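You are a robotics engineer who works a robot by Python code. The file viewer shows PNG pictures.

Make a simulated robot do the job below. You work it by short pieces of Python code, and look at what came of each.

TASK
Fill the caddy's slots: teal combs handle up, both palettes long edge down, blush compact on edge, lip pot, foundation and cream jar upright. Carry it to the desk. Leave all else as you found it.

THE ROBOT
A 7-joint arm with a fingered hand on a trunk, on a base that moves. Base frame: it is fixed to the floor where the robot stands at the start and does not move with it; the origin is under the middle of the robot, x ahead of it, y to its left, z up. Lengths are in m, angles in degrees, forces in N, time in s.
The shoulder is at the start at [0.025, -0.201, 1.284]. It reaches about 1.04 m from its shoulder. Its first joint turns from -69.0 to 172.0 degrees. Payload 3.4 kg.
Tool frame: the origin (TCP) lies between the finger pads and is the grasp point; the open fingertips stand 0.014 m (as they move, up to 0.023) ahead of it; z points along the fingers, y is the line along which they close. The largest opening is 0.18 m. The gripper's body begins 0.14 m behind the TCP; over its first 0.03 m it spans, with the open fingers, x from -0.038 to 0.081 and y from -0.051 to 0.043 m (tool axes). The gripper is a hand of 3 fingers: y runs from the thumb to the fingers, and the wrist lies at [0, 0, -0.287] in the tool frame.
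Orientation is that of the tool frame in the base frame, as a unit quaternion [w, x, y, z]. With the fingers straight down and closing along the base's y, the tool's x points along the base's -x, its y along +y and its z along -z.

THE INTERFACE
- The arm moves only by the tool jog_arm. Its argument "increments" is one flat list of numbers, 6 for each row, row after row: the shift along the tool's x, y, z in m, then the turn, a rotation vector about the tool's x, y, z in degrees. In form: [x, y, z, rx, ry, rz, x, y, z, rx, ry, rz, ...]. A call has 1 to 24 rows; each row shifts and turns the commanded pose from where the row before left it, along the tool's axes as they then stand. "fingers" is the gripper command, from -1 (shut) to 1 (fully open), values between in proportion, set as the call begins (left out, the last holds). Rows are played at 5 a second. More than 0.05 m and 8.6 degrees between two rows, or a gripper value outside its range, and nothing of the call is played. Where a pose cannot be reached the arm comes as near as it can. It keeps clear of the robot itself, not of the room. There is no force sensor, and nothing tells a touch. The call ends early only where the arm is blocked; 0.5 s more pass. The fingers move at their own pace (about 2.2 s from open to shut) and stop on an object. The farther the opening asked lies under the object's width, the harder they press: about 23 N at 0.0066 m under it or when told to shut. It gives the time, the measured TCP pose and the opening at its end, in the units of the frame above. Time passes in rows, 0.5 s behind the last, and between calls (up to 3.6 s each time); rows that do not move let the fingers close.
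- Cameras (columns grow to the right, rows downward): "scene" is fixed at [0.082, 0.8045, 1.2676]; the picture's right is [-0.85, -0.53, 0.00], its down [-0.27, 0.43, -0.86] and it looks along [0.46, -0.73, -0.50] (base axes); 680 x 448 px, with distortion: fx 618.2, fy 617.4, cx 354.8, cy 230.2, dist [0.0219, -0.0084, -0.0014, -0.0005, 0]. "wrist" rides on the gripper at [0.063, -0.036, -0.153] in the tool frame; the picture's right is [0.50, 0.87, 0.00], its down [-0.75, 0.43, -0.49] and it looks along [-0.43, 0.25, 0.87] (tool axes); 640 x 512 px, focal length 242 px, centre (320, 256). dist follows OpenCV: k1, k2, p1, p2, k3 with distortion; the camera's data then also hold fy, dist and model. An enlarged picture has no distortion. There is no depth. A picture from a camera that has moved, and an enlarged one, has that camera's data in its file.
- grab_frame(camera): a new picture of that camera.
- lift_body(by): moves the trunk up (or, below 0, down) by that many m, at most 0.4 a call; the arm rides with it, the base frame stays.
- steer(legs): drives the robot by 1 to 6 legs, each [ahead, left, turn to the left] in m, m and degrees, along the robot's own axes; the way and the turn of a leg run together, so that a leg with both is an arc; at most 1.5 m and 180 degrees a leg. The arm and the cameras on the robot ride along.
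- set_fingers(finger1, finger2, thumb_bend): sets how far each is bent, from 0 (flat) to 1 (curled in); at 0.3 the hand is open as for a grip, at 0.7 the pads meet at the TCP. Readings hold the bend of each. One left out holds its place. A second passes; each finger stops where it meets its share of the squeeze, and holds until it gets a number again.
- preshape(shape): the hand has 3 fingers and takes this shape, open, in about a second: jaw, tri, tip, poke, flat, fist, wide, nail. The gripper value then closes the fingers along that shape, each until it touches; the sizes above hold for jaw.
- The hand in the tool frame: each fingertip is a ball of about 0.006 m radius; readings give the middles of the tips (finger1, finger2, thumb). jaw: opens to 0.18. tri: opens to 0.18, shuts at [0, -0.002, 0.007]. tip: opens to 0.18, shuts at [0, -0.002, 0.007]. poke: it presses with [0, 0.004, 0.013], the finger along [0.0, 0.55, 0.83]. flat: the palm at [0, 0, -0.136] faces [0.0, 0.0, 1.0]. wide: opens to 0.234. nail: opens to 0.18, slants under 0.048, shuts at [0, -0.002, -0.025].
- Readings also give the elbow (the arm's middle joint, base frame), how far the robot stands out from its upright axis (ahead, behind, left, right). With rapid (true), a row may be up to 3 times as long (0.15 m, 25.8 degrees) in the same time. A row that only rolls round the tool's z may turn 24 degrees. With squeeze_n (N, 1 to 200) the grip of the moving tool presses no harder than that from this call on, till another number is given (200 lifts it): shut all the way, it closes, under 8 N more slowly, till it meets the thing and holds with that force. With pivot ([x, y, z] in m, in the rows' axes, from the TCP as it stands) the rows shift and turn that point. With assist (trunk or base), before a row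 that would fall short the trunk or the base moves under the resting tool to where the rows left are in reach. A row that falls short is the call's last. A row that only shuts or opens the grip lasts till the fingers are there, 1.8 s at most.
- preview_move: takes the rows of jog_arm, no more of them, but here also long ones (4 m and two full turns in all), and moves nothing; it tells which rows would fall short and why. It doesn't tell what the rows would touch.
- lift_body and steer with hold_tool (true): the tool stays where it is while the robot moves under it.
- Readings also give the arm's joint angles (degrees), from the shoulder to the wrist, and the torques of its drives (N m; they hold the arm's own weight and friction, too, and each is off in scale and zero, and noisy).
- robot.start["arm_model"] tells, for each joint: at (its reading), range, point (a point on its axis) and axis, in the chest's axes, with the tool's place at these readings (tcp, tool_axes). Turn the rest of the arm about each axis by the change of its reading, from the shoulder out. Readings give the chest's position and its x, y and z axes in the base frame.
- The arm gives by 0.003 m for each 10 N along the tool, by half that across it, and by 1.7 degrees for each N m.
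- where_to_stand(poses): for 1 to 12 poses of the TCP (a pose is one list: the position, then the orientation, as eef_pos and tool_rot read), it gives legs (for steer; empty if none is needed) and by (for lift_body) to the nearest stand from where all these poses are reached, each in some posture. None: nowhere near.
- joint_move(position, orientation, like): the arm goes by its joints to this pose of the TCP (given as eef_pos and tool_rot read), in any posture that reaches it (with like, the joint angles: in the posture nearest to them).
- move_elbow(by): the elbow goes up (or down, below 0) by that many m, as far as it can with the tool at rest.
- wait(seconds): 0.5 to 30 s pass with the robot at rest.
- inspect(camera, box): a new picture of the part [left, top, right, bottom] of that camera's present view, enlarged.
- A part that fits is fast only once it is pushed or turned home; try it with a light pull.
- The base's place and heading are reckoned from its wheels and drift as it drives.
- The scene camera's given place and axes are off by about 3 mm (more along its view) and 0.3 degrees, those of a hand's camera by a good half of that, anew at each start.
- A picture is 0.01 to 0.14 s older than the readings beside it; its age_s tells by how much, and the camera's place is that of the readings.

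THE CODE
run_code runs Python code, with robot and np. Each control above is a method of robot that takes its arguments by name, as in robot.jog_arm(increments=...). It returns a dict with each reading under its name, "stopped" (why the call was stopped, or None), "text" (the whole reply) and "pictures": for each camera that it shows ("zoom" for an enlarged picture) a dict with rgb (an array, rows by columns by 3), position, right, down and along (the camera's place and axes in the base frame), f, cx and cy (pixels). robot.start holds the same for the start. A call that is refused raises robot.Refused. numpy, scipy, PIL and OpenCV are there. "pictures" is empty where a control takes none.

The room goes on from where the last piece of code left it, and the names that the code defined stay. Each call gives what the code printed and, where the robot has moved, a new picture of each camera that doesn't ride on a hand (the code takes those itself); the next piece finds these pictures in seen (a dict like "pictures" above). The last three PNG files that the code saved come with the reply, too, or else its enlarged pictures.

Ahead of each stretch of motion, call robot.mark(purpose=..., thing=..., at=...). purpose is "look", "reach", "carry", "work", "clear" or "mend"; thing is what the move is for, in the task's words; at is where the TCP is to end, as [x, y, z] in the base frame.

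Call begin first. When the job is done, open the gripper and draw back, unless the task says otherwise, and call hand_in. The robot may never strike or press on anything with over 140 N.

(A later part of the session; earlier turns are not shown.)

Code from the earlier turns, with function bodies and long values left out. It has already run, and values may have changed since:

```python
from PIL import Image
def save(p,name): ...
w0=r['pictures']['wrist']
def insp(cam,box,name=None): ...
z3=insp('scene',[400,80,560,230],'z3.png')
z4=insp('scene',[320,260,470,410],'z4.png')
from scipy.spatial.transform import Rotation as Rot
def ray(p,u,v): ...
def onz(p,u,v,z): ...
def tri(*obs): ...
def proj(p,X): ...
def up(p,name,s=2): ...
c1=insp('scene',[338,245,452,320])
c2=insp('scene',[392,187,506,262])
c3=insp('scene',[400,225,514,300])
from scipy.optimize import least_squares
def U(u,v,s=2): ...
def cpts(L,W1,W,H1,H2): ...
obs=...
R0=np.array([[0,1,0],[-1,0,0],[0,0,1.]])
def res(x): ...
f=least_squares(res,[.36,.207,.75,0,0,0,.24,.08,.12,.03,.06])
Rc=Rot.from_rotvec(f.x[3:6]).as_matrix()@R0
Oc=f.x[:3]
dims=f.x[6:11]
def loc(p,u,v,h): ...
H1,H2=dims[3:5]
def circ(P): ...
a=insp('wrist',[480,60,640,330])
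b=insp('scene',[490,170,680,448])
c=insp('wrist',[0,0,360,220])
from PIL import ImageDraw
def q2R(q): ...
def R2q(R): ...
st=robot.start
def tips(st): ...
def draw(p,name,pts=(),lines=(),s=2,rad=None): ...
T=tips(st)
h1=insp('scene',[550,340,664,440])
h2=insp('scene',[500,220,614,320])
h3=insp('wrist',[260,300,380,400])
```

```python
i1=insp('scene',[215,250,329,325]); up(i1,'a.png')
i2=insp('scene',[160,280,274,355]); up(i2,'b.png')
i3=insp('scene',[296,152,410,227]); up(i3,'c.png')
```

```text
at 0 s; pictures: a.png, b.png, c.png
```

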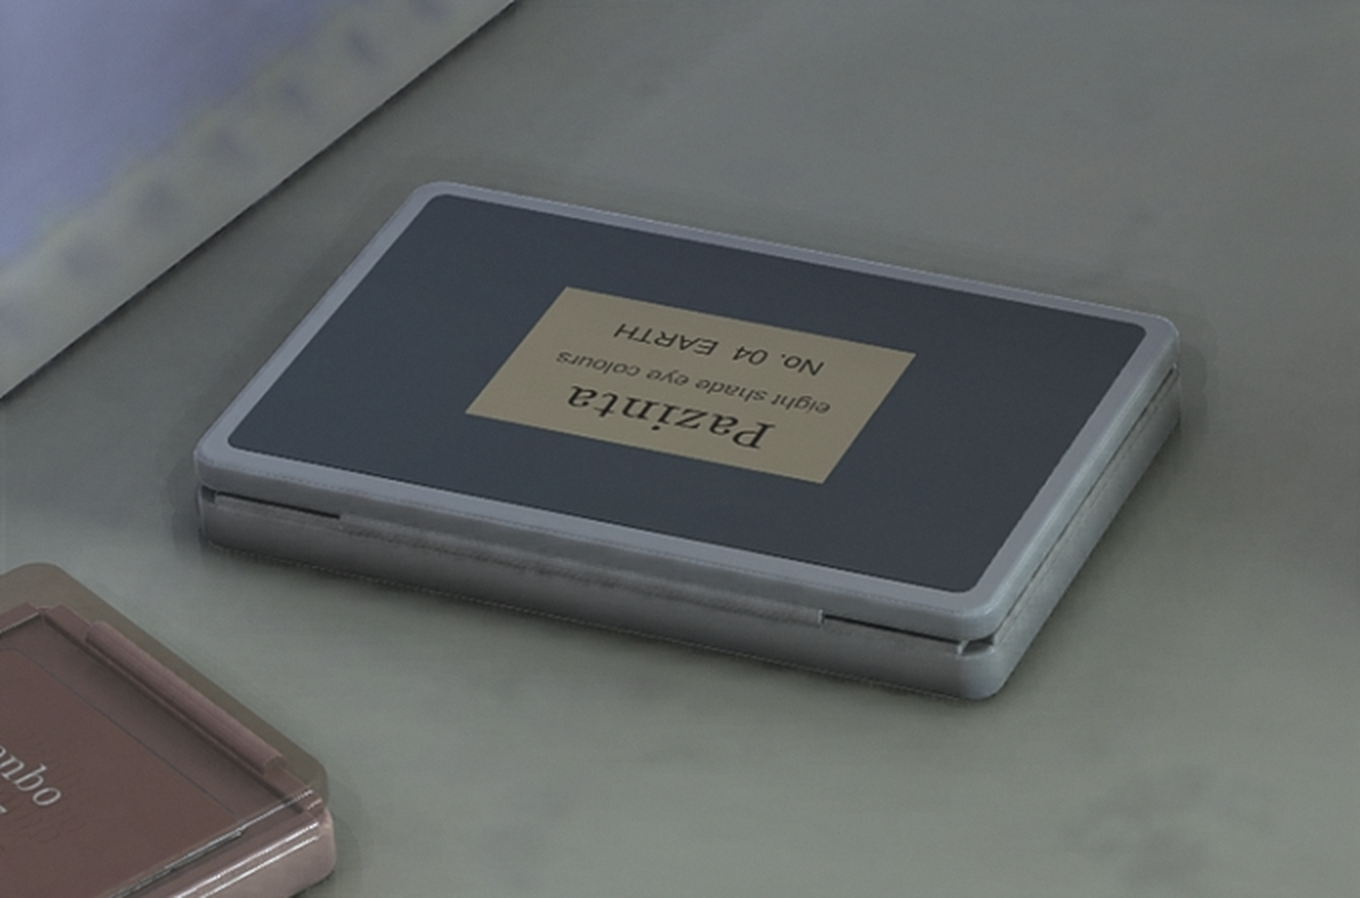

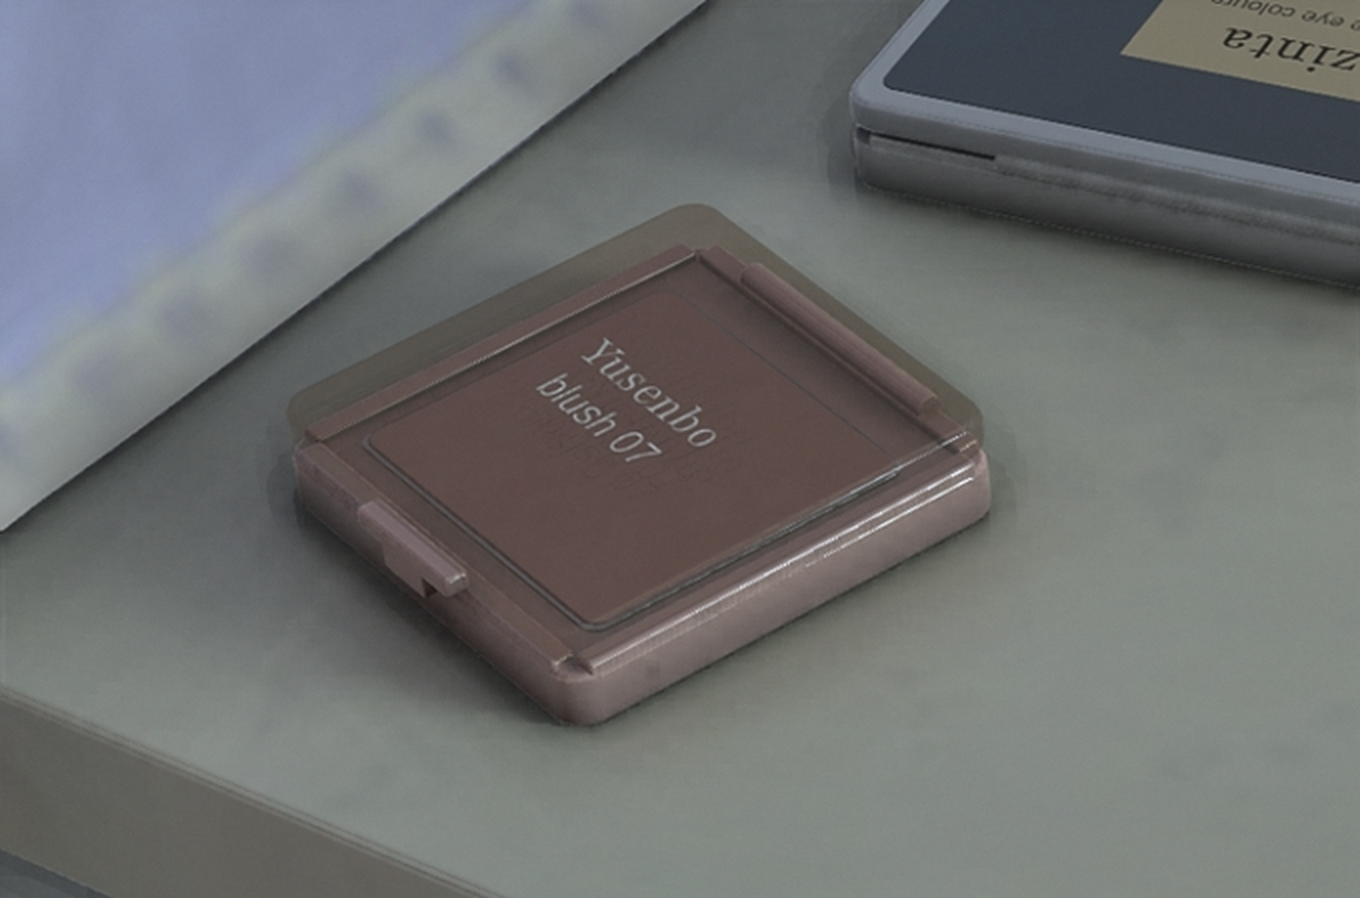

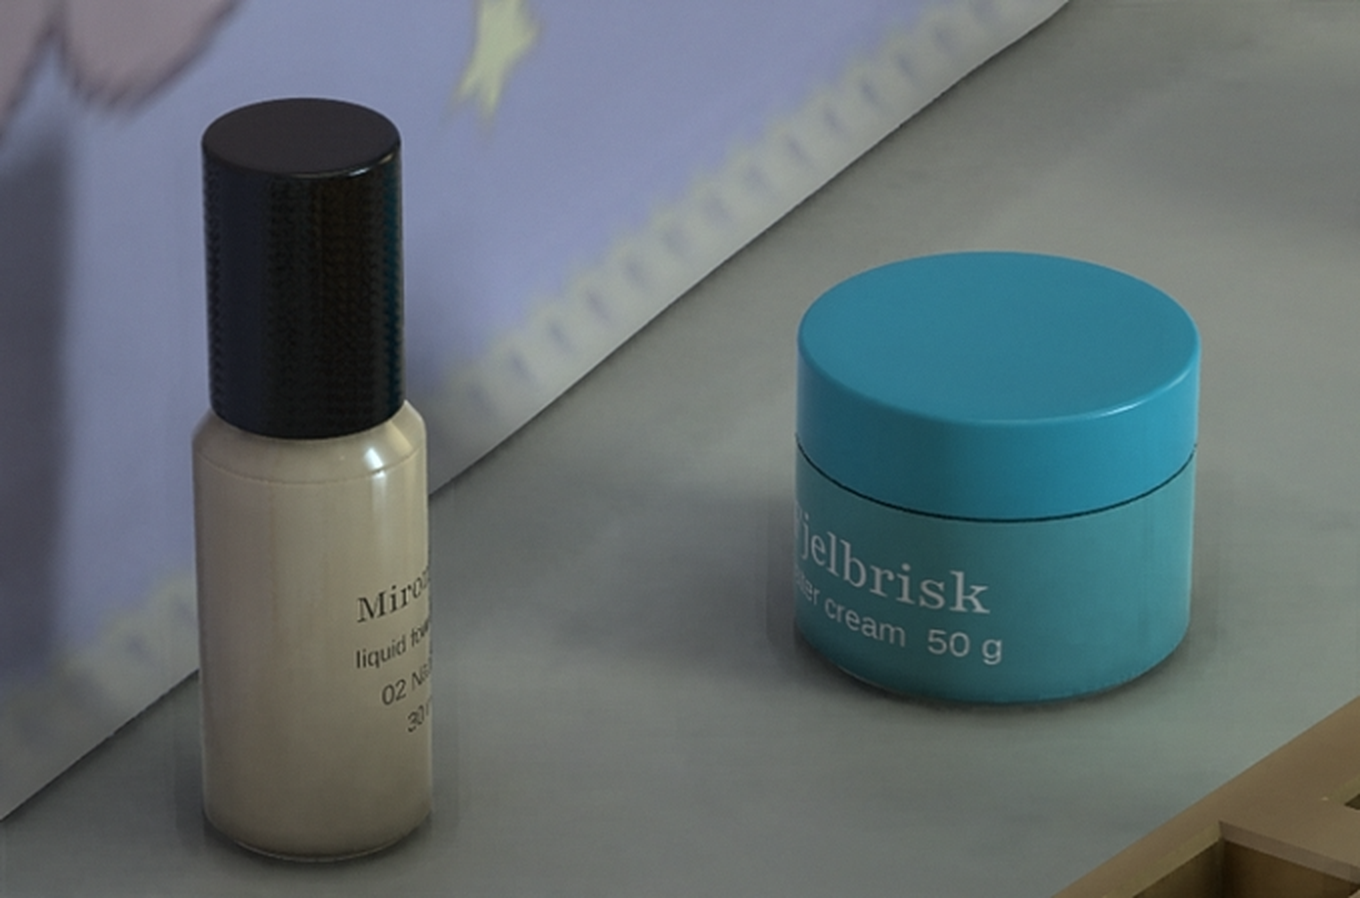

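```python
ZT=0.745
def P(p,u,v,z): return onz(p,*U(u,v),z)
def rect(C):
    C=np.array(C);c=C.mean(0);e1=(C[1]-C[0]+C[2]-C[3])/2;e2=(C[3]-C[0]+C[2]-C[1])/2
    return c,np.linalg.norm(e1),np.degrees(np.arctan2(e1[1],e1[0])),np.linalg.norm(e2),np.degrees(np.arctan2(e2[1],e2[0]))
print('navy label',rect([P(i1,u,v,ZT+.0125) for u,v in [(823,484),(466,412),(567,287),(916,353)]]))
print('navy',rect([P(i1,u,v,ZT+.0125) for u,v in [(985,614),(185,458),(425,176),(1188,320)]]))
print('navy bottom',P(i1,985,704,ZT),P(i1,985,614,ZT+.0125))
print('blush',rect([P(i2,u,v,ZT+.013) for u,v in [(578,645),(995,415),(695,195),(275,410)]]),P(i2,578,735,ZT),P(i2,578,645,ZT+.013))
def cyl(p,bot,left,right,top):
    # bottom near point, silhouette left/right, centre of top
    B=P(p,*bot,ZT); o,dl=ray(p,*U(*left)); o,dr=ray(p,*U(*right))
    h=(B-o)[:2]; h/=np.linalg.norm(h)
    ang=abs(np.arctan2(dl[1],dl[0])-np.arctan2(dr[1],dr[0]))/2
    D=np.linalg.norm((B-o)[:2])/(1-np.sin(ang)); az=(np.arctan2(dl[1],dl[0])+np.arctan2(dr[1],dr[0]))/2
    c=o[:2]+D*np.array([np.cos(az),np.sin(az)]); _,dt=ray(p,*U(*top)); t=o+dt*D/np.linalg.norm(dt[:2])
    return c,2*D*np.sin(ang),t[2]-ZT
print('found',cyl(i3,(318,862),(196,600),(430,600),(301,137)))
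print('cream',cyl(i3,(995,706),(796,440),(1198,440),(999,336)))
print('lip',cyl(c2,(1105,306),(978,205),(1236,205),(1112,145)))
print('pink corner',P(c2,1068,115,ZT),onz(z3,347,322,ZT+.019),onz(z3,402,259,ZT+.019),onz(z3,410,340,ZT+.019))
for n,pts in [('tail',[(143,403),(193,215),(245,122),(304,138),(212,245),(243,243)]),('wide',[(255,425),(222,395),(335,230),(368,272),(410,278),(528,150),(500,138),(305,405)])]:
    print(n,[onz(z4,u,v,ZT+.004)[:2] for u,v in pts])
print('powder',onz(z3,246,272,ZT),'cup',onz(z3,213,195,ZT),'brush',onz(z3,300,215,ZT+.01),onz(z3,460,247,ZT+.007))
print('table front',[P(b,u,v,ZT) for u,v in [(333,853),(750,195)]], 'cloth',P(i3,0,820,ZT+.02),P(i3,1070,0,ZT+.02))
print('door/wall',onz(w0,335,273,0),onz(w0,478,325,0),onz(w0,560,243,0),onz(w0,540,170,0),onz(w0,592,207,0),'cab',onz(w0,248,140,0),onz(w0,323,178,0),'stool',onz(w0,197,125,0),onz(w0,120,93,0))
```

```text
navy label (array([0.5676, 0.2508, 0.7575]), np.float64(0.04619035342382868), np.float64(14.049751773863012), np.float64(0.027945512365852753), np.float64(-75.79330140908243))
navy (array([0.5671, 0.2514, 0.7575]), np.float64(0.10185763664990978), np.float64(14.355309449751307), np.float64(0.06286759615820604), np.float64(-76.17265477070008))
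navy bottom [0.5107 0.2698 0.745 ] [0.5105 0.2691 0.7575]
blush (array([0.5871, 0.3519, 0.758 ]), np.float64(0.05534586949284592), np.float64(-102.10970053304028), np.float64(0.05798161683358974), np.float64(-12.259102494050437)) [0.5663 0.3851 0.745 ] [0.5645 0.3848 0.758 ]
found (array([0.6251, 0.0435]), np.float64(0.03330852749094891), np.float64(0.10541394797509895))
cream (array([ 0.5727, -0.0605]), np.float64(0.06019966066774071), np.float64(0.046269991020836954))
lip (array([ 0.4048, -0.1456]), np.float64(0.03751212388765452), np.float64(0.01709490618700804))
pink corner [ 0.4255 -0.1836  0.745 ] [ 0.4254 -0.1815  0.764 ] [ 0.4302 -0.2881  0.764 ] [ 0.3841 -0.1788  0.764 ]
tail [array([0.3809, 0.3833]), array([0.425 , 0.2797]), array([0.4408, 0.2105]), array([0.4115, 0.2065]), array([0.4075, 0.292 ]), array([0.397 , 0.2839])]
wide [array([0.3388, 0.3702]), array([0.3576, 0.3637]), array([0.368 , 0.2557]), array([0.3433, 0.2718]), array([0.3268, 0.2658]), array([0.3206, 0.1601]), array([0.3352, 0.1586]), array([0.328 , 0.3513])]
powder [ 0.5244 -0.2537  0.745 ] cup [ 0.6012 -0.3636  0.745 ] brush [ 0.5238 -0.3406  0.755 ] [ 0.4122 -0.3539  0.752 ]
table front [array([0.2948, 0.3919, 0.745 ]), array([ 0.323 , -0.1018,  0.745 ])] cloth [0.6394 0.0997 0.765 ] [ 0.6565 -0.2304  0.765 ]
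door/wall [0.6685 0.674  0.    ] [0.5624 1.5752 0.    ] [-0.0013  1.5006  0.    ] [-0.1657  1.1296  0.    ] [-0.1792  1.4608  0.    ] cab [0.3183 0.0691 0.    ] [0.2973 0.3876 0.    ] stool [ 0.3654 -0.1136  0.    ] [ 0.4023 -0.3758  0.    ]
at 0 s; pictures: none, as the robot has not moved
```

```python
am=robot.start['arm_model']
AX=np.array(am['axis']);AX/=np.linalg.norm(AX,axis=1)[:,None];PT=np.array(am['point']);Q0=np.array(am['at']);RNG=np.array(am['range'])
TCP0=np.array(am['tcp']);RT0=np.array(am['tool_axes']).T
u_,s_,v_=np.linalg.svd(RT0);RT0=u_@v_
def rod(a,t):
    K=np.array([[0,-a[2],a[1]],[a[2],0,-a[0]],[-a[1],a[0],0]]);return np.eye(3)+np.sin(t)*K+(1-np.cos(t))*K@K
def fk(q,full=False):
    R=np.eye(3);t=np.zeros(3);ps=[];ax=[]
    for i in range(7):
        ps.append(R@PT[i]+t);ax.append(R@AX[i])
        Ri=rod(AX[i],np.radians(q[i]-Q0[i]));t=t+R@(PT[i]-Ri@PT[i]);R=R@Ri
    if full: return R@TCP0+t,R@RT0,np.array(ps),np.array(ax)
    return R@TCP0+t,R@RT0
def ik(p,R,q,it=60):
    q=np.array(q,float)
    for _ in range(it):
        x,Rr,ps,ax=fk(q,True);e=np.r_[p-x,0.3*Rot.from_matrix(R@Rr.T).as_rotvec()]
        if np.linalg.norm(e)<2e-4: return q,0
        J=np.vstack([np.cross(ax,x-ps).T,0.3*ax.T]);free=np.ones(7,bool)
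        for k in range(3):
            Jf=J*free;dq=Jf.T@np.linalg.solve(Jf@Jf.T+1e-4*np.eye(6),e);dq=np.degrees(dq)
            m=np.abs(dq).max()
            if m>20:dq*=20/m
            bad=((q+dq<RNG[:,0])&(q<=RNG[:,0]+1e-6))|((q+dq>RNG[:,1])&(q>=RNG[:,1]-1e-6))
            if not (bad&free).any():break
            free&=~bad
        q=np.clip(q+dq,RNG[:,0],RNG[:,1])
    return q,np.linalg.norm(e)
def Rz(d): return Rot.from_euler('z',d,degrees=True).as_matrix()
def Rax(a,d): a=np.array(a,float);return Rot.from_rotvec(a/np.linalg.norm(a)*np.radians(d)).as_matrix()
def frame(y,z):
    z=np.array(z,float);z/=np.linalg.norm(z);y=np.array(y,float);y-=z*(y@z);y/=np.linalg.norm(y);return np.c_[np.cross(y,z),y,z]
def down(az): return frame([np.cos(np.radians(az)),np.sin(np.radians(az)),0],[0,0,-1])  # az: direction of tool y
def tochest(p,R,stance):
    x,y,h,dz=stance;B=Rz(h);return B.T@(np.array(p)-[x,y,1.284+dz])-[0.008,0,0],B.T@R
rng=np.random.default_rng(0)
def sols(p,R,stance,n=25):
    pc,Rc_=tochest(p,R,stance);out=[]
    for i in range(n):
        q,e=ik(pc,Rc_,rng.uniform(RNG[:,0],RNG[:,1]))
        if e==0: out.append((min((q-RNG[:,0]).min(),(RNG[:,1]-q).min()),q))
    return sorted(out,key=lambda a:-a[0])
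print(fk(np.zeros(7),True)[2:],fk(np.zeros(7))[:2])
tiltx=lambda R,d:Rax([0,-1,0],d)@R   # fingers lean toward +x
poses={'caddy':([.39,.09,.78],down(174)),'comb':([.35,.26,.755],down(0)),
'combin':([.46,-.02,.92],frame([0,-1,0],[1,0,0])),'navy':([.567,.25,.76],tiltx(down(-76),0)),
'navyin':([.43,.1,.81],frame([0,0,-1],[1,0,-.25])),'blush':([.58,.35,.76],tiltx(down(-12),15)),
'blushin':([.39,.12,.81],frame([0,0,-1],[1,0,-.25])),'pink':([.39,-.23,.76],down(0)),'found':([.625,.04,.83],tiltx(down(0),30)),'cream':([.573,-.06,.78],tiltx(down(0),10))}
for stance in [(0,0,0,0),(-.1,.25,0,0),(-.1,.3,0,-.1),(-.15,.3,0,-.15)]:
    print(stance)
    for k,(p,R) in poses.items():
        s=sols(p,R,stance,12);print('  ',k,len(s),[(round(m),q.round().astype(int).tolist()) for m,q in s[:2]])
```

```text
(array([[ 0.0172, -0.1263,  0.0005],
       [ 0.0172, -0.2012,  0.0005],
       [ 0.0175, -0.2012, -0.1149],
       [ 0.0502, -0.2012, -0.3842],
       [ 0.0183, -0.2011, -0.498 ],
       [ 0.0188, -0.2673, -0.7395],
       [ 0.0189, -0.2673, -0.7945]]), array([[ 0.    , -1.    , -0.0002],
       [-1.    ,  0.    , -0.0021],
       [ 0.0022,  0.0002, -1.    ],
       [-0.0001, -1.    , -0.0003],
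       [ 0.0022,  0.0003, -1.    ],
       [-0.0002, -1.    , -0.0003],
       [ 0.0021,  0.0004, -1.    ]])) (array([ 0.0194, -0.2672, -1.0267]), array([[ 0.0001,  1.    ,  0.0021],
       [ 1.    , -0.0001,  0.0004],
       [ 0.0004,  0.0021, -1.    ]]))
(0, 0, 0, 0)
   caddy 2 [(34, [78, 11, -109, 92, -103, 70, 91]), (11, [98, -2, -136, 92, -80, 44, 92])]
   comb 5 [(12, [42, -11, -86, 88, 42, -99, 93]), (12, [57, -11, -89, 70, -123, 86, -98])]
   combin 2 [(15, [26, 33, -90, 129, 116, 93, -6]), (0, [-37, -12, -12, 117, -164, -9, -122])]
   navy 0 []
   navyin 5 [(28, [-14, 5, -54, 113, 106, 57, 67]), (3, [47, 4, -131, 97, -26, -112, -54])]
   blush 0 []
   blushin 8 [(32, [-1, 10, -73, 112, 109, 78, 74]), (32, [4, 11, -78, 112, 112, 83, 76])]
   pink 7 [(17, [16, 50, -47, 127, 45, -96, 57]), (17, [16, 50, -47, 127, 45, -95, 57])]
   found 7 [(36, [86, 14, -111, 85, -124, 62, -94]), (24, [37, 10, -62, 96, 11, -91, 62])]
   cream 5 [(42, [68, 29, -88, 82, -117, 73, -124]), (39, [63, 29, -81, 82, -121, 76, -125])]
(-0.1, 0.25, 0, 0)
   caddy 5 [(34, [83, 41, -113, 92, -97, 63, 59]), (31, [54, 43, -72, 93, -116, 84, 53])]
   comb 3 [(36, [78, 20, -111, 88, -101, 65, -108]), (11, [33, 16, -48, 93, -145, 104, -132])]
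   combin 9 [(33, [20, 63, -76, 106, -71, -63, -139]), (27, [-21, 28, -7, 106, -101, -16, -145])]
   navy 4 [(29, [64, 6, -82, 57, 66, -80, 127]), (5, [53, -2, -29, 39, -159, 90, -84])]
   navyin 8 [(42, [-5, 36, -50, 102, -68, -49, -77]), (40, [32, 47, -100, 104, -53, -74, -60])]
   blush 5 [(20, [58, -3, -60, 43, -143, 74, -127]), (0, [39, -23, 0, 56, 159, 82, -155])]
   blushin 7 [(20, [-22, 24, -23, 124, 132, 37, 62]), (19, [-16, 32, -34, 125, 129, 46, 72])]
   pink 6 [(28, [19, 57, -29, 95, 58, -87, 20]), (18, [87, -5, 124, 74, -97, -56, -68])]
   found 5 [(37, [35, 25, -39, 90, 23, -78, 35]), (28, [29, 5, -15, 86, 5, -84, 14])]
   cream 6 [(47, [63, 44, -83, 81, 66, -68, 40]), (6, [55, 40, -59, 60, -118, 73, -166])]
(-0.1, 0.3, 0, -0.1)
   caddy 8 [(33, [75, 53, -87, 99, -100, 82, 53]), (29, [97, 50, -118, 99, -89, 67, 54])]
   comb 2 [(41, [86, 31, -106, 100, -97, 73, -109]), (14, [54, 32, -74, 121, 62, -101, 82])]
   combin 7 [(25, [-4, 72, -41, 119, -66, -51, -145]), (25, [14, 77, -63, 119, -64, -57, -141])]
   navy 5 [(26, [71, 15, -71, 50, -113, 89, -72]), (12, [56, 9, -52, 70, 47, -103, 121])]
   navyin 6 [(23, [26, 60, -85, 121, -50, -68, -70]), (9, [3, 55, -42, 135, 149, 60, 79])]
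   blush 3 [(33, [76, 10, -86, 58, -115, 75, -117]), (25, [93, 5, -122, 58, -82, 56, -115])]
   blushin 7 [(20, [-4, 51, -55, 124, -58, -60, -84]), (20, [35, 59, -102, 124, -52, -79, -67])]
   pink 6 [(15, [109, 7, 132, 98, 71, 46, 90]), (13, [-53, 133, -10, 81, -28, 37, 157])]
   found 7 [(28, [41, 32, -36, 97, 32, -87, 34]), (18, [54, 43, -45, 82, -132, 76, -154])]
   cream 6 [(10, [101, -13, 135, 64, -114, -52, -42]), (7, [100, -16, 126, 87, 88, 54, 110])]
(-0.15, 0.3, 0, -0.15)
   caddy 8 [(39, [95, 48, -107, 91, -87, 76, 48]), (21, [71, 48, -72, 91, -103, 94, 46])]
   comb 3 [(17, [66, 29, -71, 93, -110, 98, -121]), (4, [115, 15, -143, 94, -61, 47, -125])]
   combin 10 [(25, [72, 77, -117, 119, -53, -60, -139]), (17, [5, 70, -40, 119, -54, -46, -155])]
   navy 8 [(30, [85, 8, -98, 32, -85, 81, -80]), (26, [78, 8, -72, 32, -110, 89, -81])]
   navyin 7 [(21, [27, 59, -76, 123, -41, -65, -79]), (5, [-14, -1, -11, 127, -18, -38, -167])]
   blush 9 [(30, [83, 7, -97, 69, 72, -74, 78]), (30, [83, 7, -98, 69, 73, -73, 78])]
   blushin 7 [(17, [-6, 42, -42, 127, -46, -55, -103]), (5, [8, 54, -40, 139, 157, 65, 71])]
   pink 7 [(13, [66, -4, 75, 90, 114, 102, 101]), (11, [-54, 132, -1, 72, -34, 49, 161])]
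   found 8 [(48, [78, 45, -84, 90, 59, -67, 51]), (39, [65, 41, -65, 89, 51, -76, 44])]
   cream 6 [(14, [55, 29, -32, 71, 43, -101, 16]), (14, [61, -5, 30, 57, -26, -101, -22])]
at 0 s; pictures: none, as the robot has not moved
```

```python
S={'st':robot.start}
def upd(r,show=True):
    S['st']=r
    if show:
        print('t',r['t'],'stop',r['stopped'],'pos',r['eef_pos'],'w',r['gripper_width'],'bend',r['bend'],'q',r['joint angles'])
    return r
def pose(): return np.array(S['st']['eef_pos'],float),q2R(S['st']['tool_rot'])
def mkrows(wps,p0=None,R0_=None):
    # wps: (p,R,step m,step deg)
    if p0 is None: p0,R0_=pose()
    rows=[];pc,Rc_=p0.copy(),R0_.copy()
    for w in wps:
        p,R=np.array(w[0],float),w[1];sm=w[2] if len(w)>2 else .04;sd=w[3] if len(w)>3 else 8
        rv=Rot.from_matrix(Rc_.T@R).as_rotvec();n=max(1,int(np.ceil(max(np.linalg.norm(p-pc)/sm,np.degrees(np.linalg.norm(rv))/sd)-1e-6)))
        d=(p-pc)/n;dR=Rot.from_rotvec(rv/n).as_matrix()
        for i in range(n):
            rows.append(np.r_[Rc_.T@d,np.degrees(rv/n)]);pc=pc+d;Rc_=Rc_@dR
    return rows
def go(wps,**kw):
    rows=mkrows(wps)
    while rows:
        r=upd(robot.jog_arm(increments=[float(x) for x in np.ravel(rows[:24])],**kw));rows=rows[24:]
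        if r['stopped']: print(r['text']);break
    p,R=pose();print('  err mm',(p-np.array(wps[-1][0]))*1000,'deg',np.degrees(Rot.from_matrix(R@wps[-1][1].T).as_rotvec()))
    return r
def prev(wps):
    rows=mkrows(wps);print(len(rows),'rows');r=robot.preview_move(increments=[float(x) for x in np.ravel(rows[:24])]);print(r['text']);return r
def grab(cam,name=None,s=2):
    p=robot.grab_frame(camera=cam)['pictures'][cam]
    if name: up(p,name,s)
    return p
robot.mark(purpose='reach',thing='caddy',at=[0.385,0.09,0.78])
r=upd(robot.steer(legs=[[-0.1,0.25,0]],hold_tool=True));print(r['text'])
r=upd(robot.preshape(shape='wide'));print(r['text'])
w1=grab('wrist','w.png')
```

```text
t 5.8 stop None pos [0.1858, 0.3101, 0.8682] w 0.1799 bend [0.3, 0.3, 0.3] q [66.4, 17.2, -87.0, 116.9, -113.1, 96.5, -172.2]
t: 5.8
eef_pos: [0.1858, 0.3101, 0.8682]
tool_rot: [-0.001, -0.001, 1.0, 0.0]
gripper_width: 0.1799
shape: jaw
bend: [0.3, 0.3, 0.3]
fingertips: [[0.0834, 0.0481, 0.007], [-0.0829, 0.048, 0.0072], [-0.0001, -0.0952, 0.0073]]
joint angles: [66.4, 17.2, -87.0, 116.9, -113.1, 96.5, -172.2]
joint torques: [18.81, -1.0, 8.45, 3.42, 0.97, -0.03, 0.0]
elbow: [0.2692, -0.0364, 1.1283]
trunk travel left (down, up): [-0.39, 0.152]
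robot x, y, heading: [-0.1011, 0.2457, 0.3]
stands out: [0.447, 0.273, 0.262, 0.348]
chest position: [-0.093, 0.2464, 1.2836]
chest axes: [[0.9998, 0.0035, -0.0205], [-0.0034, 1.0, 0.0018], [0.0205, -0.0018, 0.9998]]
t 6.7 stop None pos [0.1863, 0.3097, 0.868] w 0.234 bend [0.11, 0.11, 0.31] q [66.4, 17.2, -87.0, 116.8, -113.1, 96.5, -172.2]
t: 6.7
eef_pos: [0.1863, 0.3097, 0.868]
tool_rot: [-0.001, -0.001, 1.0, 0.0]
gripper_width: 0.234
shape: wide
bend: [0.11, 0.11, 0.31]
fingertips: [[0.1061, 0.0618, -0.0099], [-0.1072, 0.0621, -0.0103], [0.0004, -0.1251, -0.0089]]
joint angles: [66.4, 17.2, -87.0, 116.8, -113.1, 96.5, -172.2]
joint torques: [18.4, -1.56, 8.3, 3.26, 0.88, -0.01, 0.06]
elbow: [0.2692, -0.0364, 1.1283]
trunk travel left (down, up): [-0.39, 0.152]
robot x, y, heading: [-0.1011, 0.2455, 0.3]
stands out: [0.447, 0.273, 0.262, 0.348]
chest position: [-0.0926, 0.246, 1.2836]
chest axes: [[0.9998, 0.0034, -0.0208], [-0.0034, 1.0, 0.0021], [0.0208, -0.002, 0.9998]]
at 7 s; pictures: scene, w.png
```

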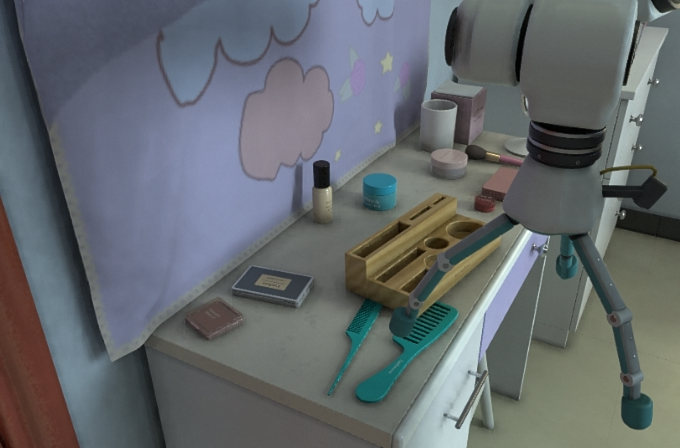

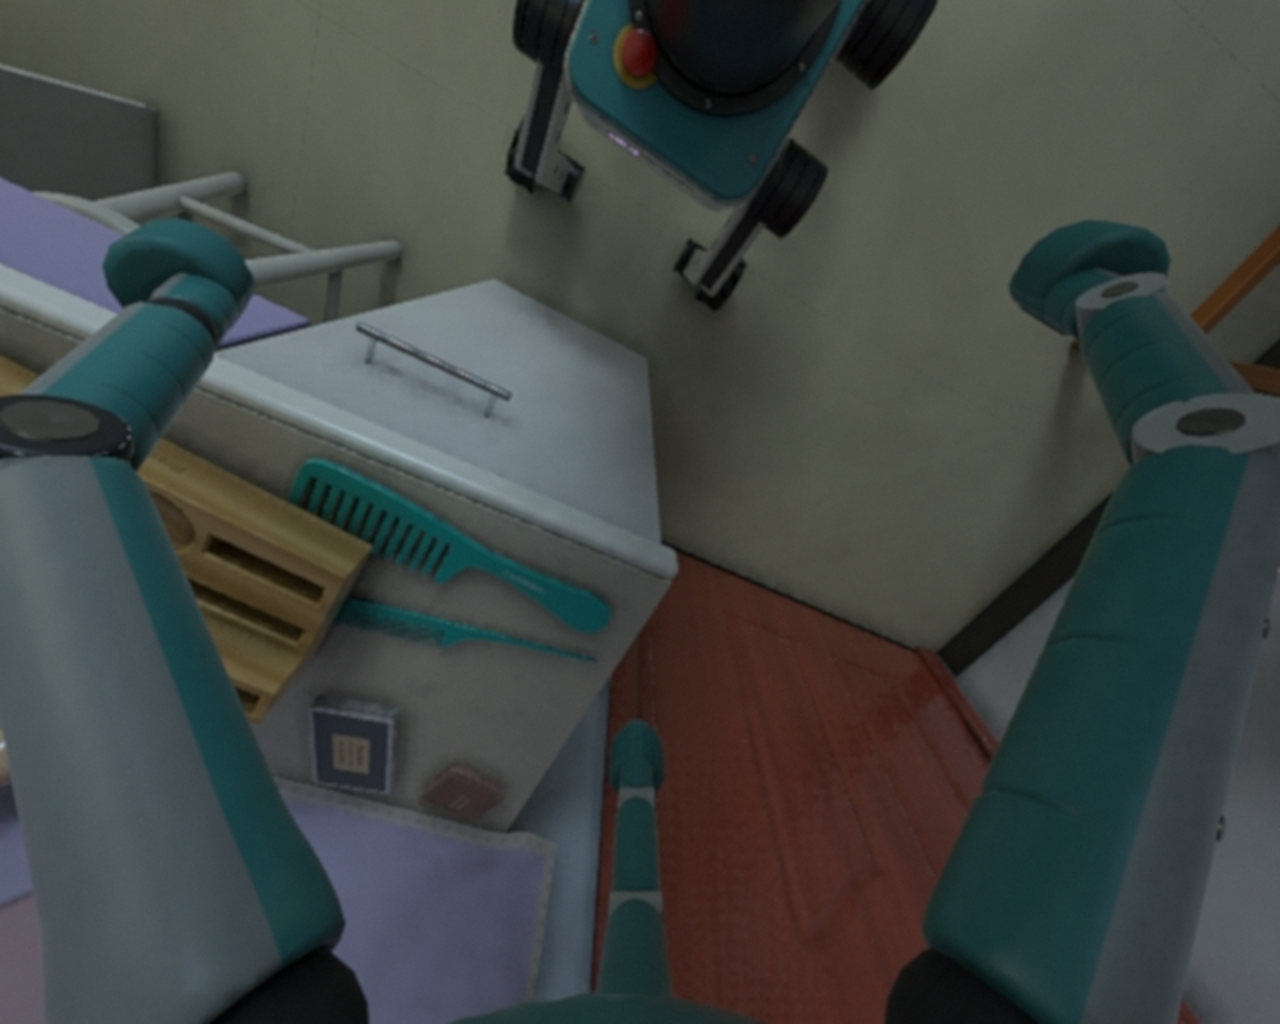

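```python
s1=seen['scene']; st1=S['st']
pg=Oc+Rc@np.array([.122,.082,.027]); print(pg)
Rg=down(-6)
r=go([(np.r_[pg[:2],0.885],Rg,.04,8)],fingers=0.8)
print(r['fingertips'],r['elbow'])
st2=S['st'];w2=grab('wrist','w.png')
```

```text
[0.4284 0.0804 0.7748]
t 10.5 stop None pos [0.4264, 0.0824, 0.8851] w 0.2108 bend [0.19, 0.19, 0.32] q [69.2, 44.0, -74.8, 92.8, -105.9, 90.4, -127.3]
  err mm [-2.0344  1.9872  0.1   ] deg [-0.1702 -0.1533  0.2469]
[[0.0968, 0.0556, -0.003], [-0.0965, 0.0558, -0.0031], [-0.0002, -0.1122, -0.0032]] [0.2053, -0.1964, 1.1785]
at 11 s; pictures: scene, w.png
```

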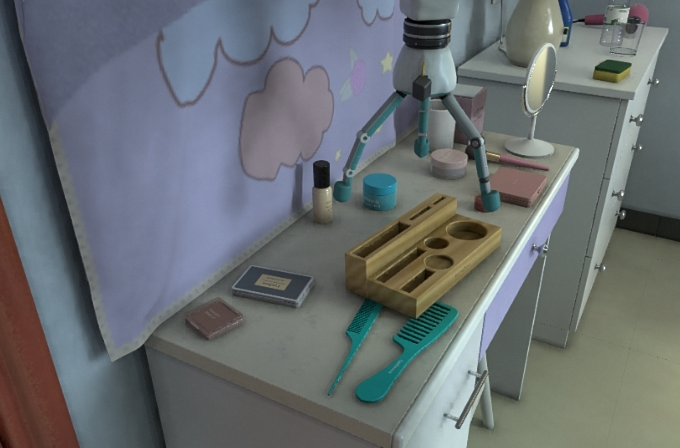

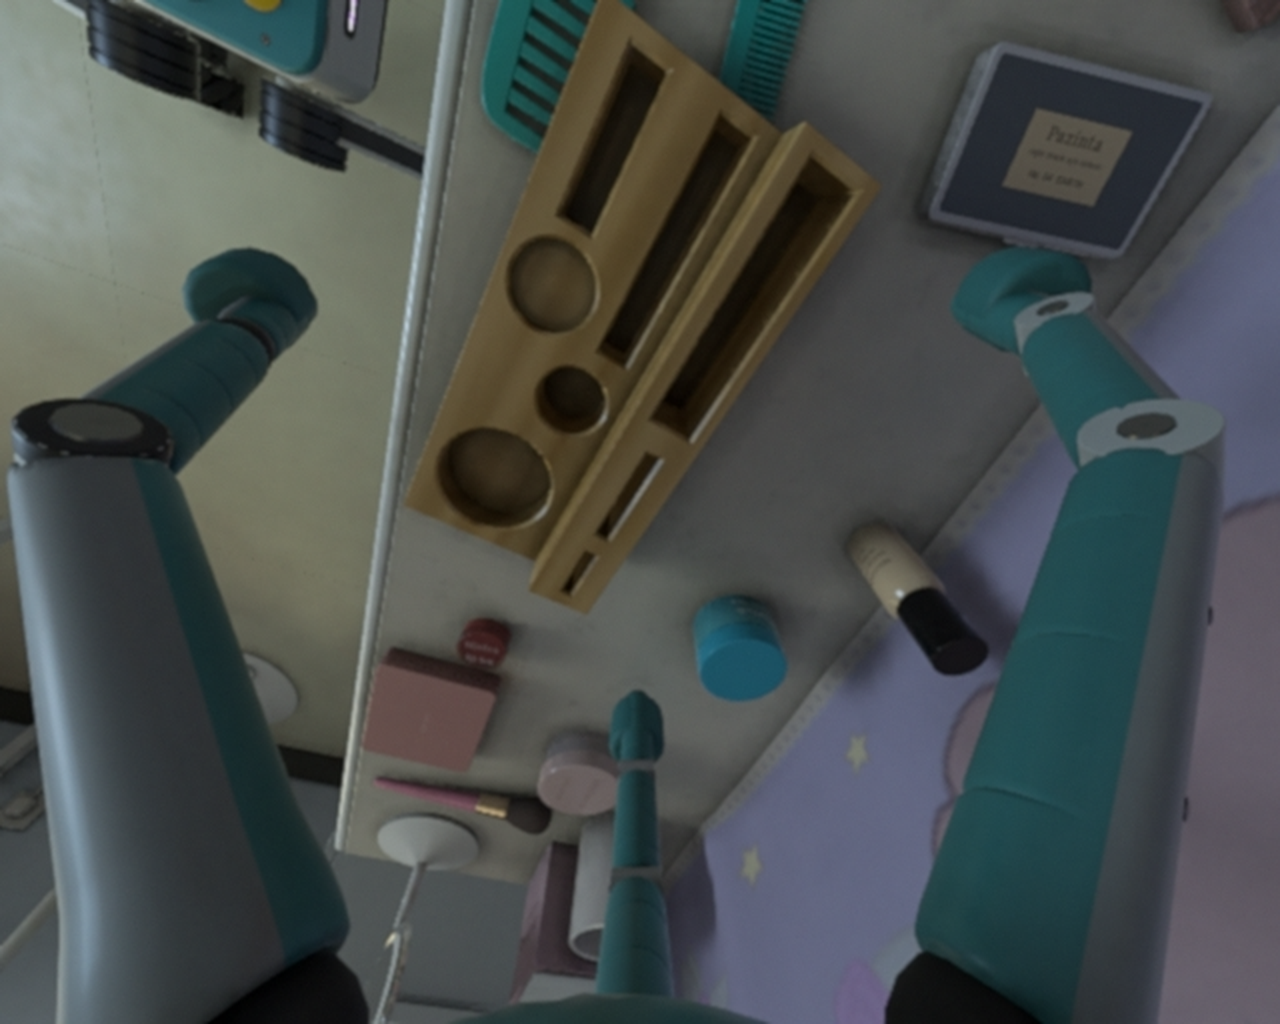

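```python
s2=seen['scene']
wa=insp('wrist',[255,-0,455,160]); up(wa,'a.png')
wb=insp('wrist',[190,160,390,320]); up(wb,'b.png')
wc=insp('wrist',[165,295,325,423]); up(wc,'c.png')
```

```text
at 11 s; pictures: a.png, b.png, c.png
```

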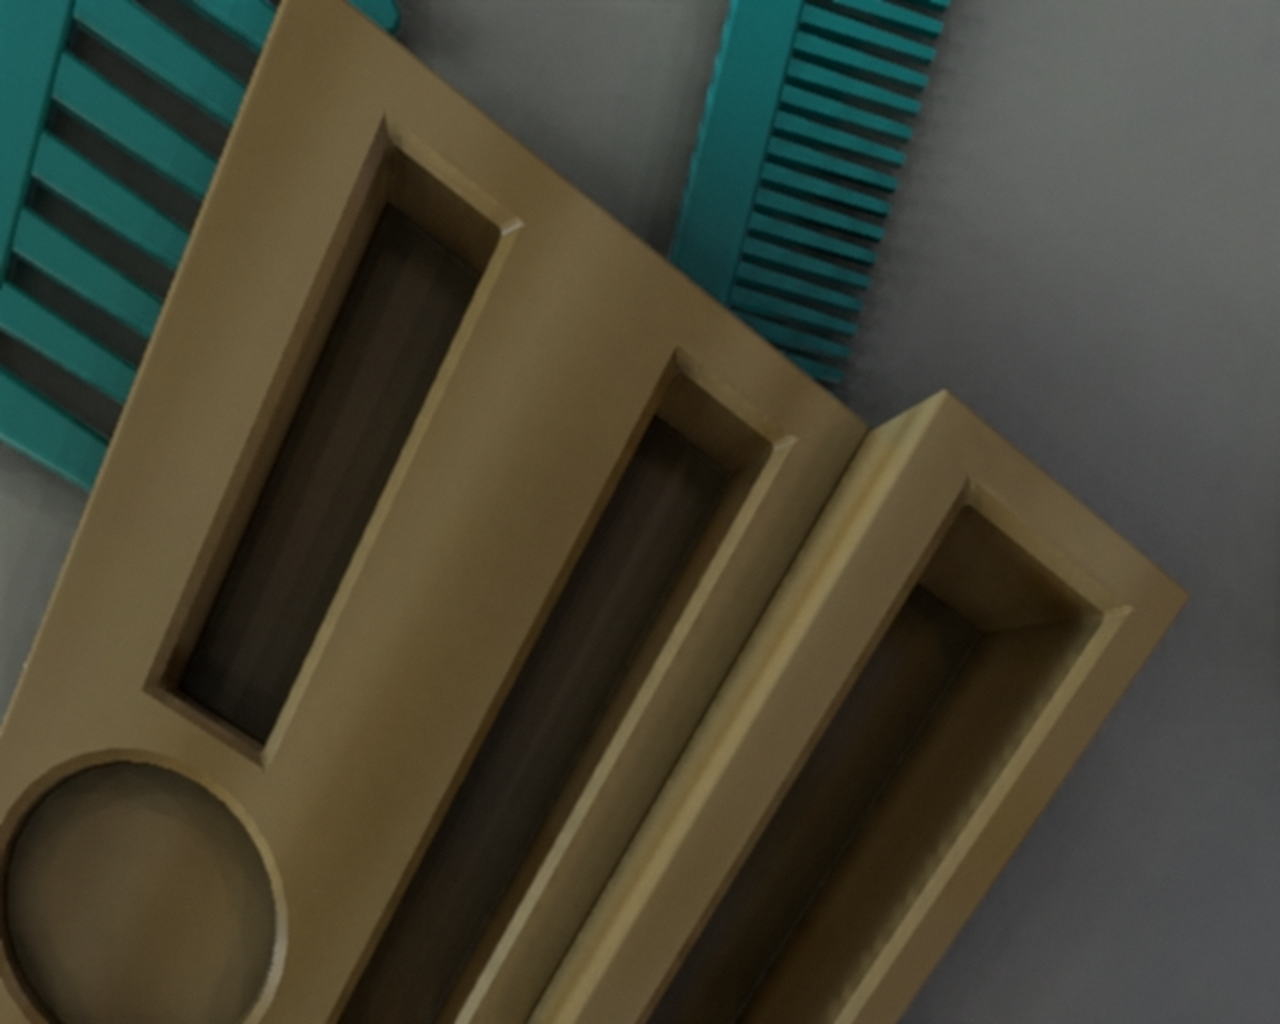

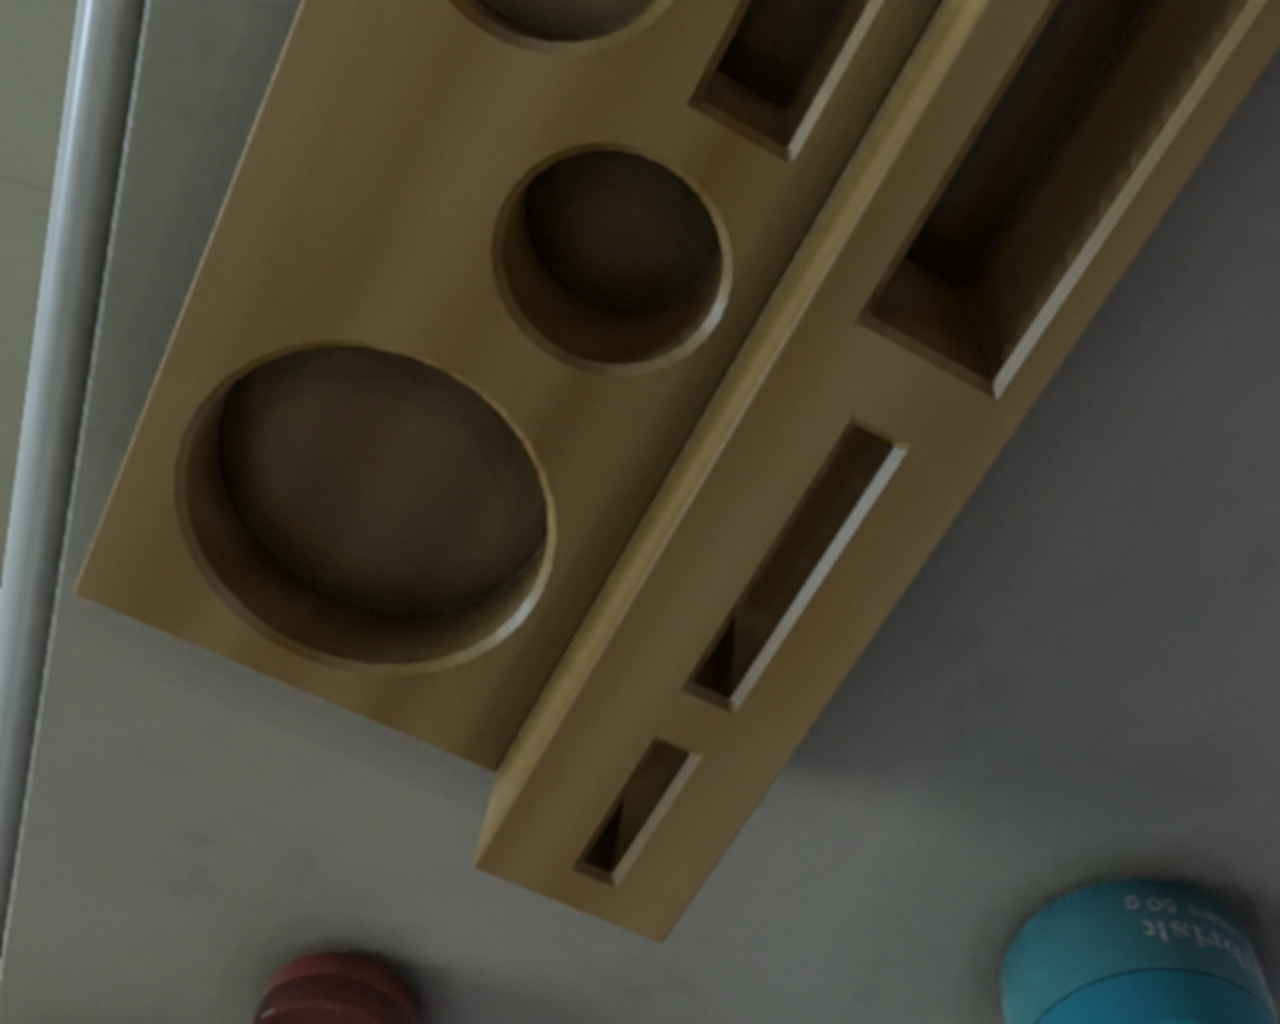

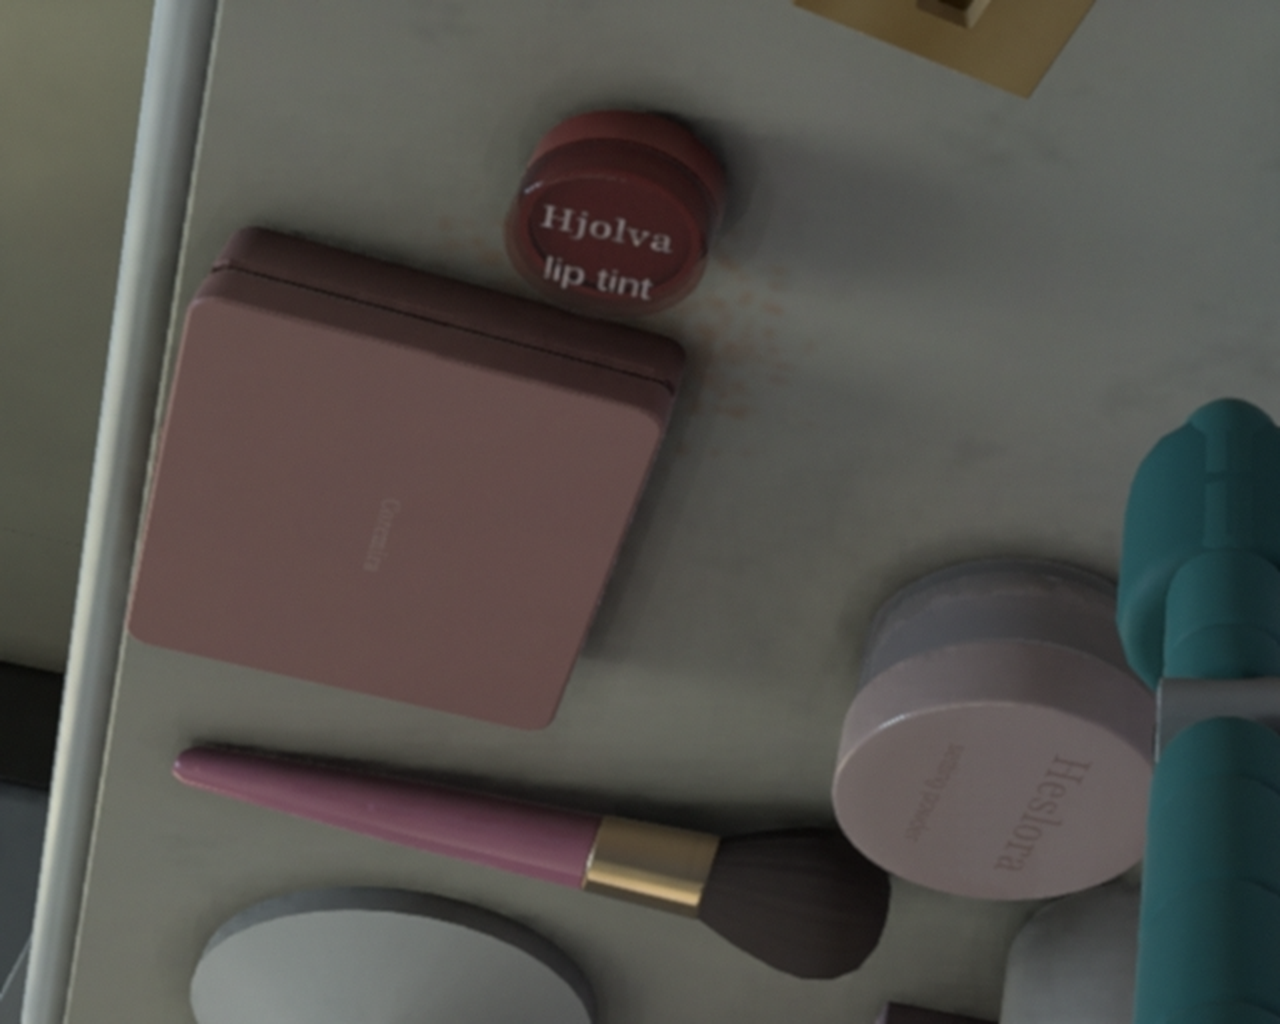

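```python
wd=insp('wrist',[450,0,640,152]); up(wd,'a.png')
we=insp('wrist',[335,235,505,371]); up(we,'b.png')
sp=insp('scene',[455,145,569,220]); up(sp,'c.png')
```

```text
at 11 s; pictures: a.png, b.png, c.png
```

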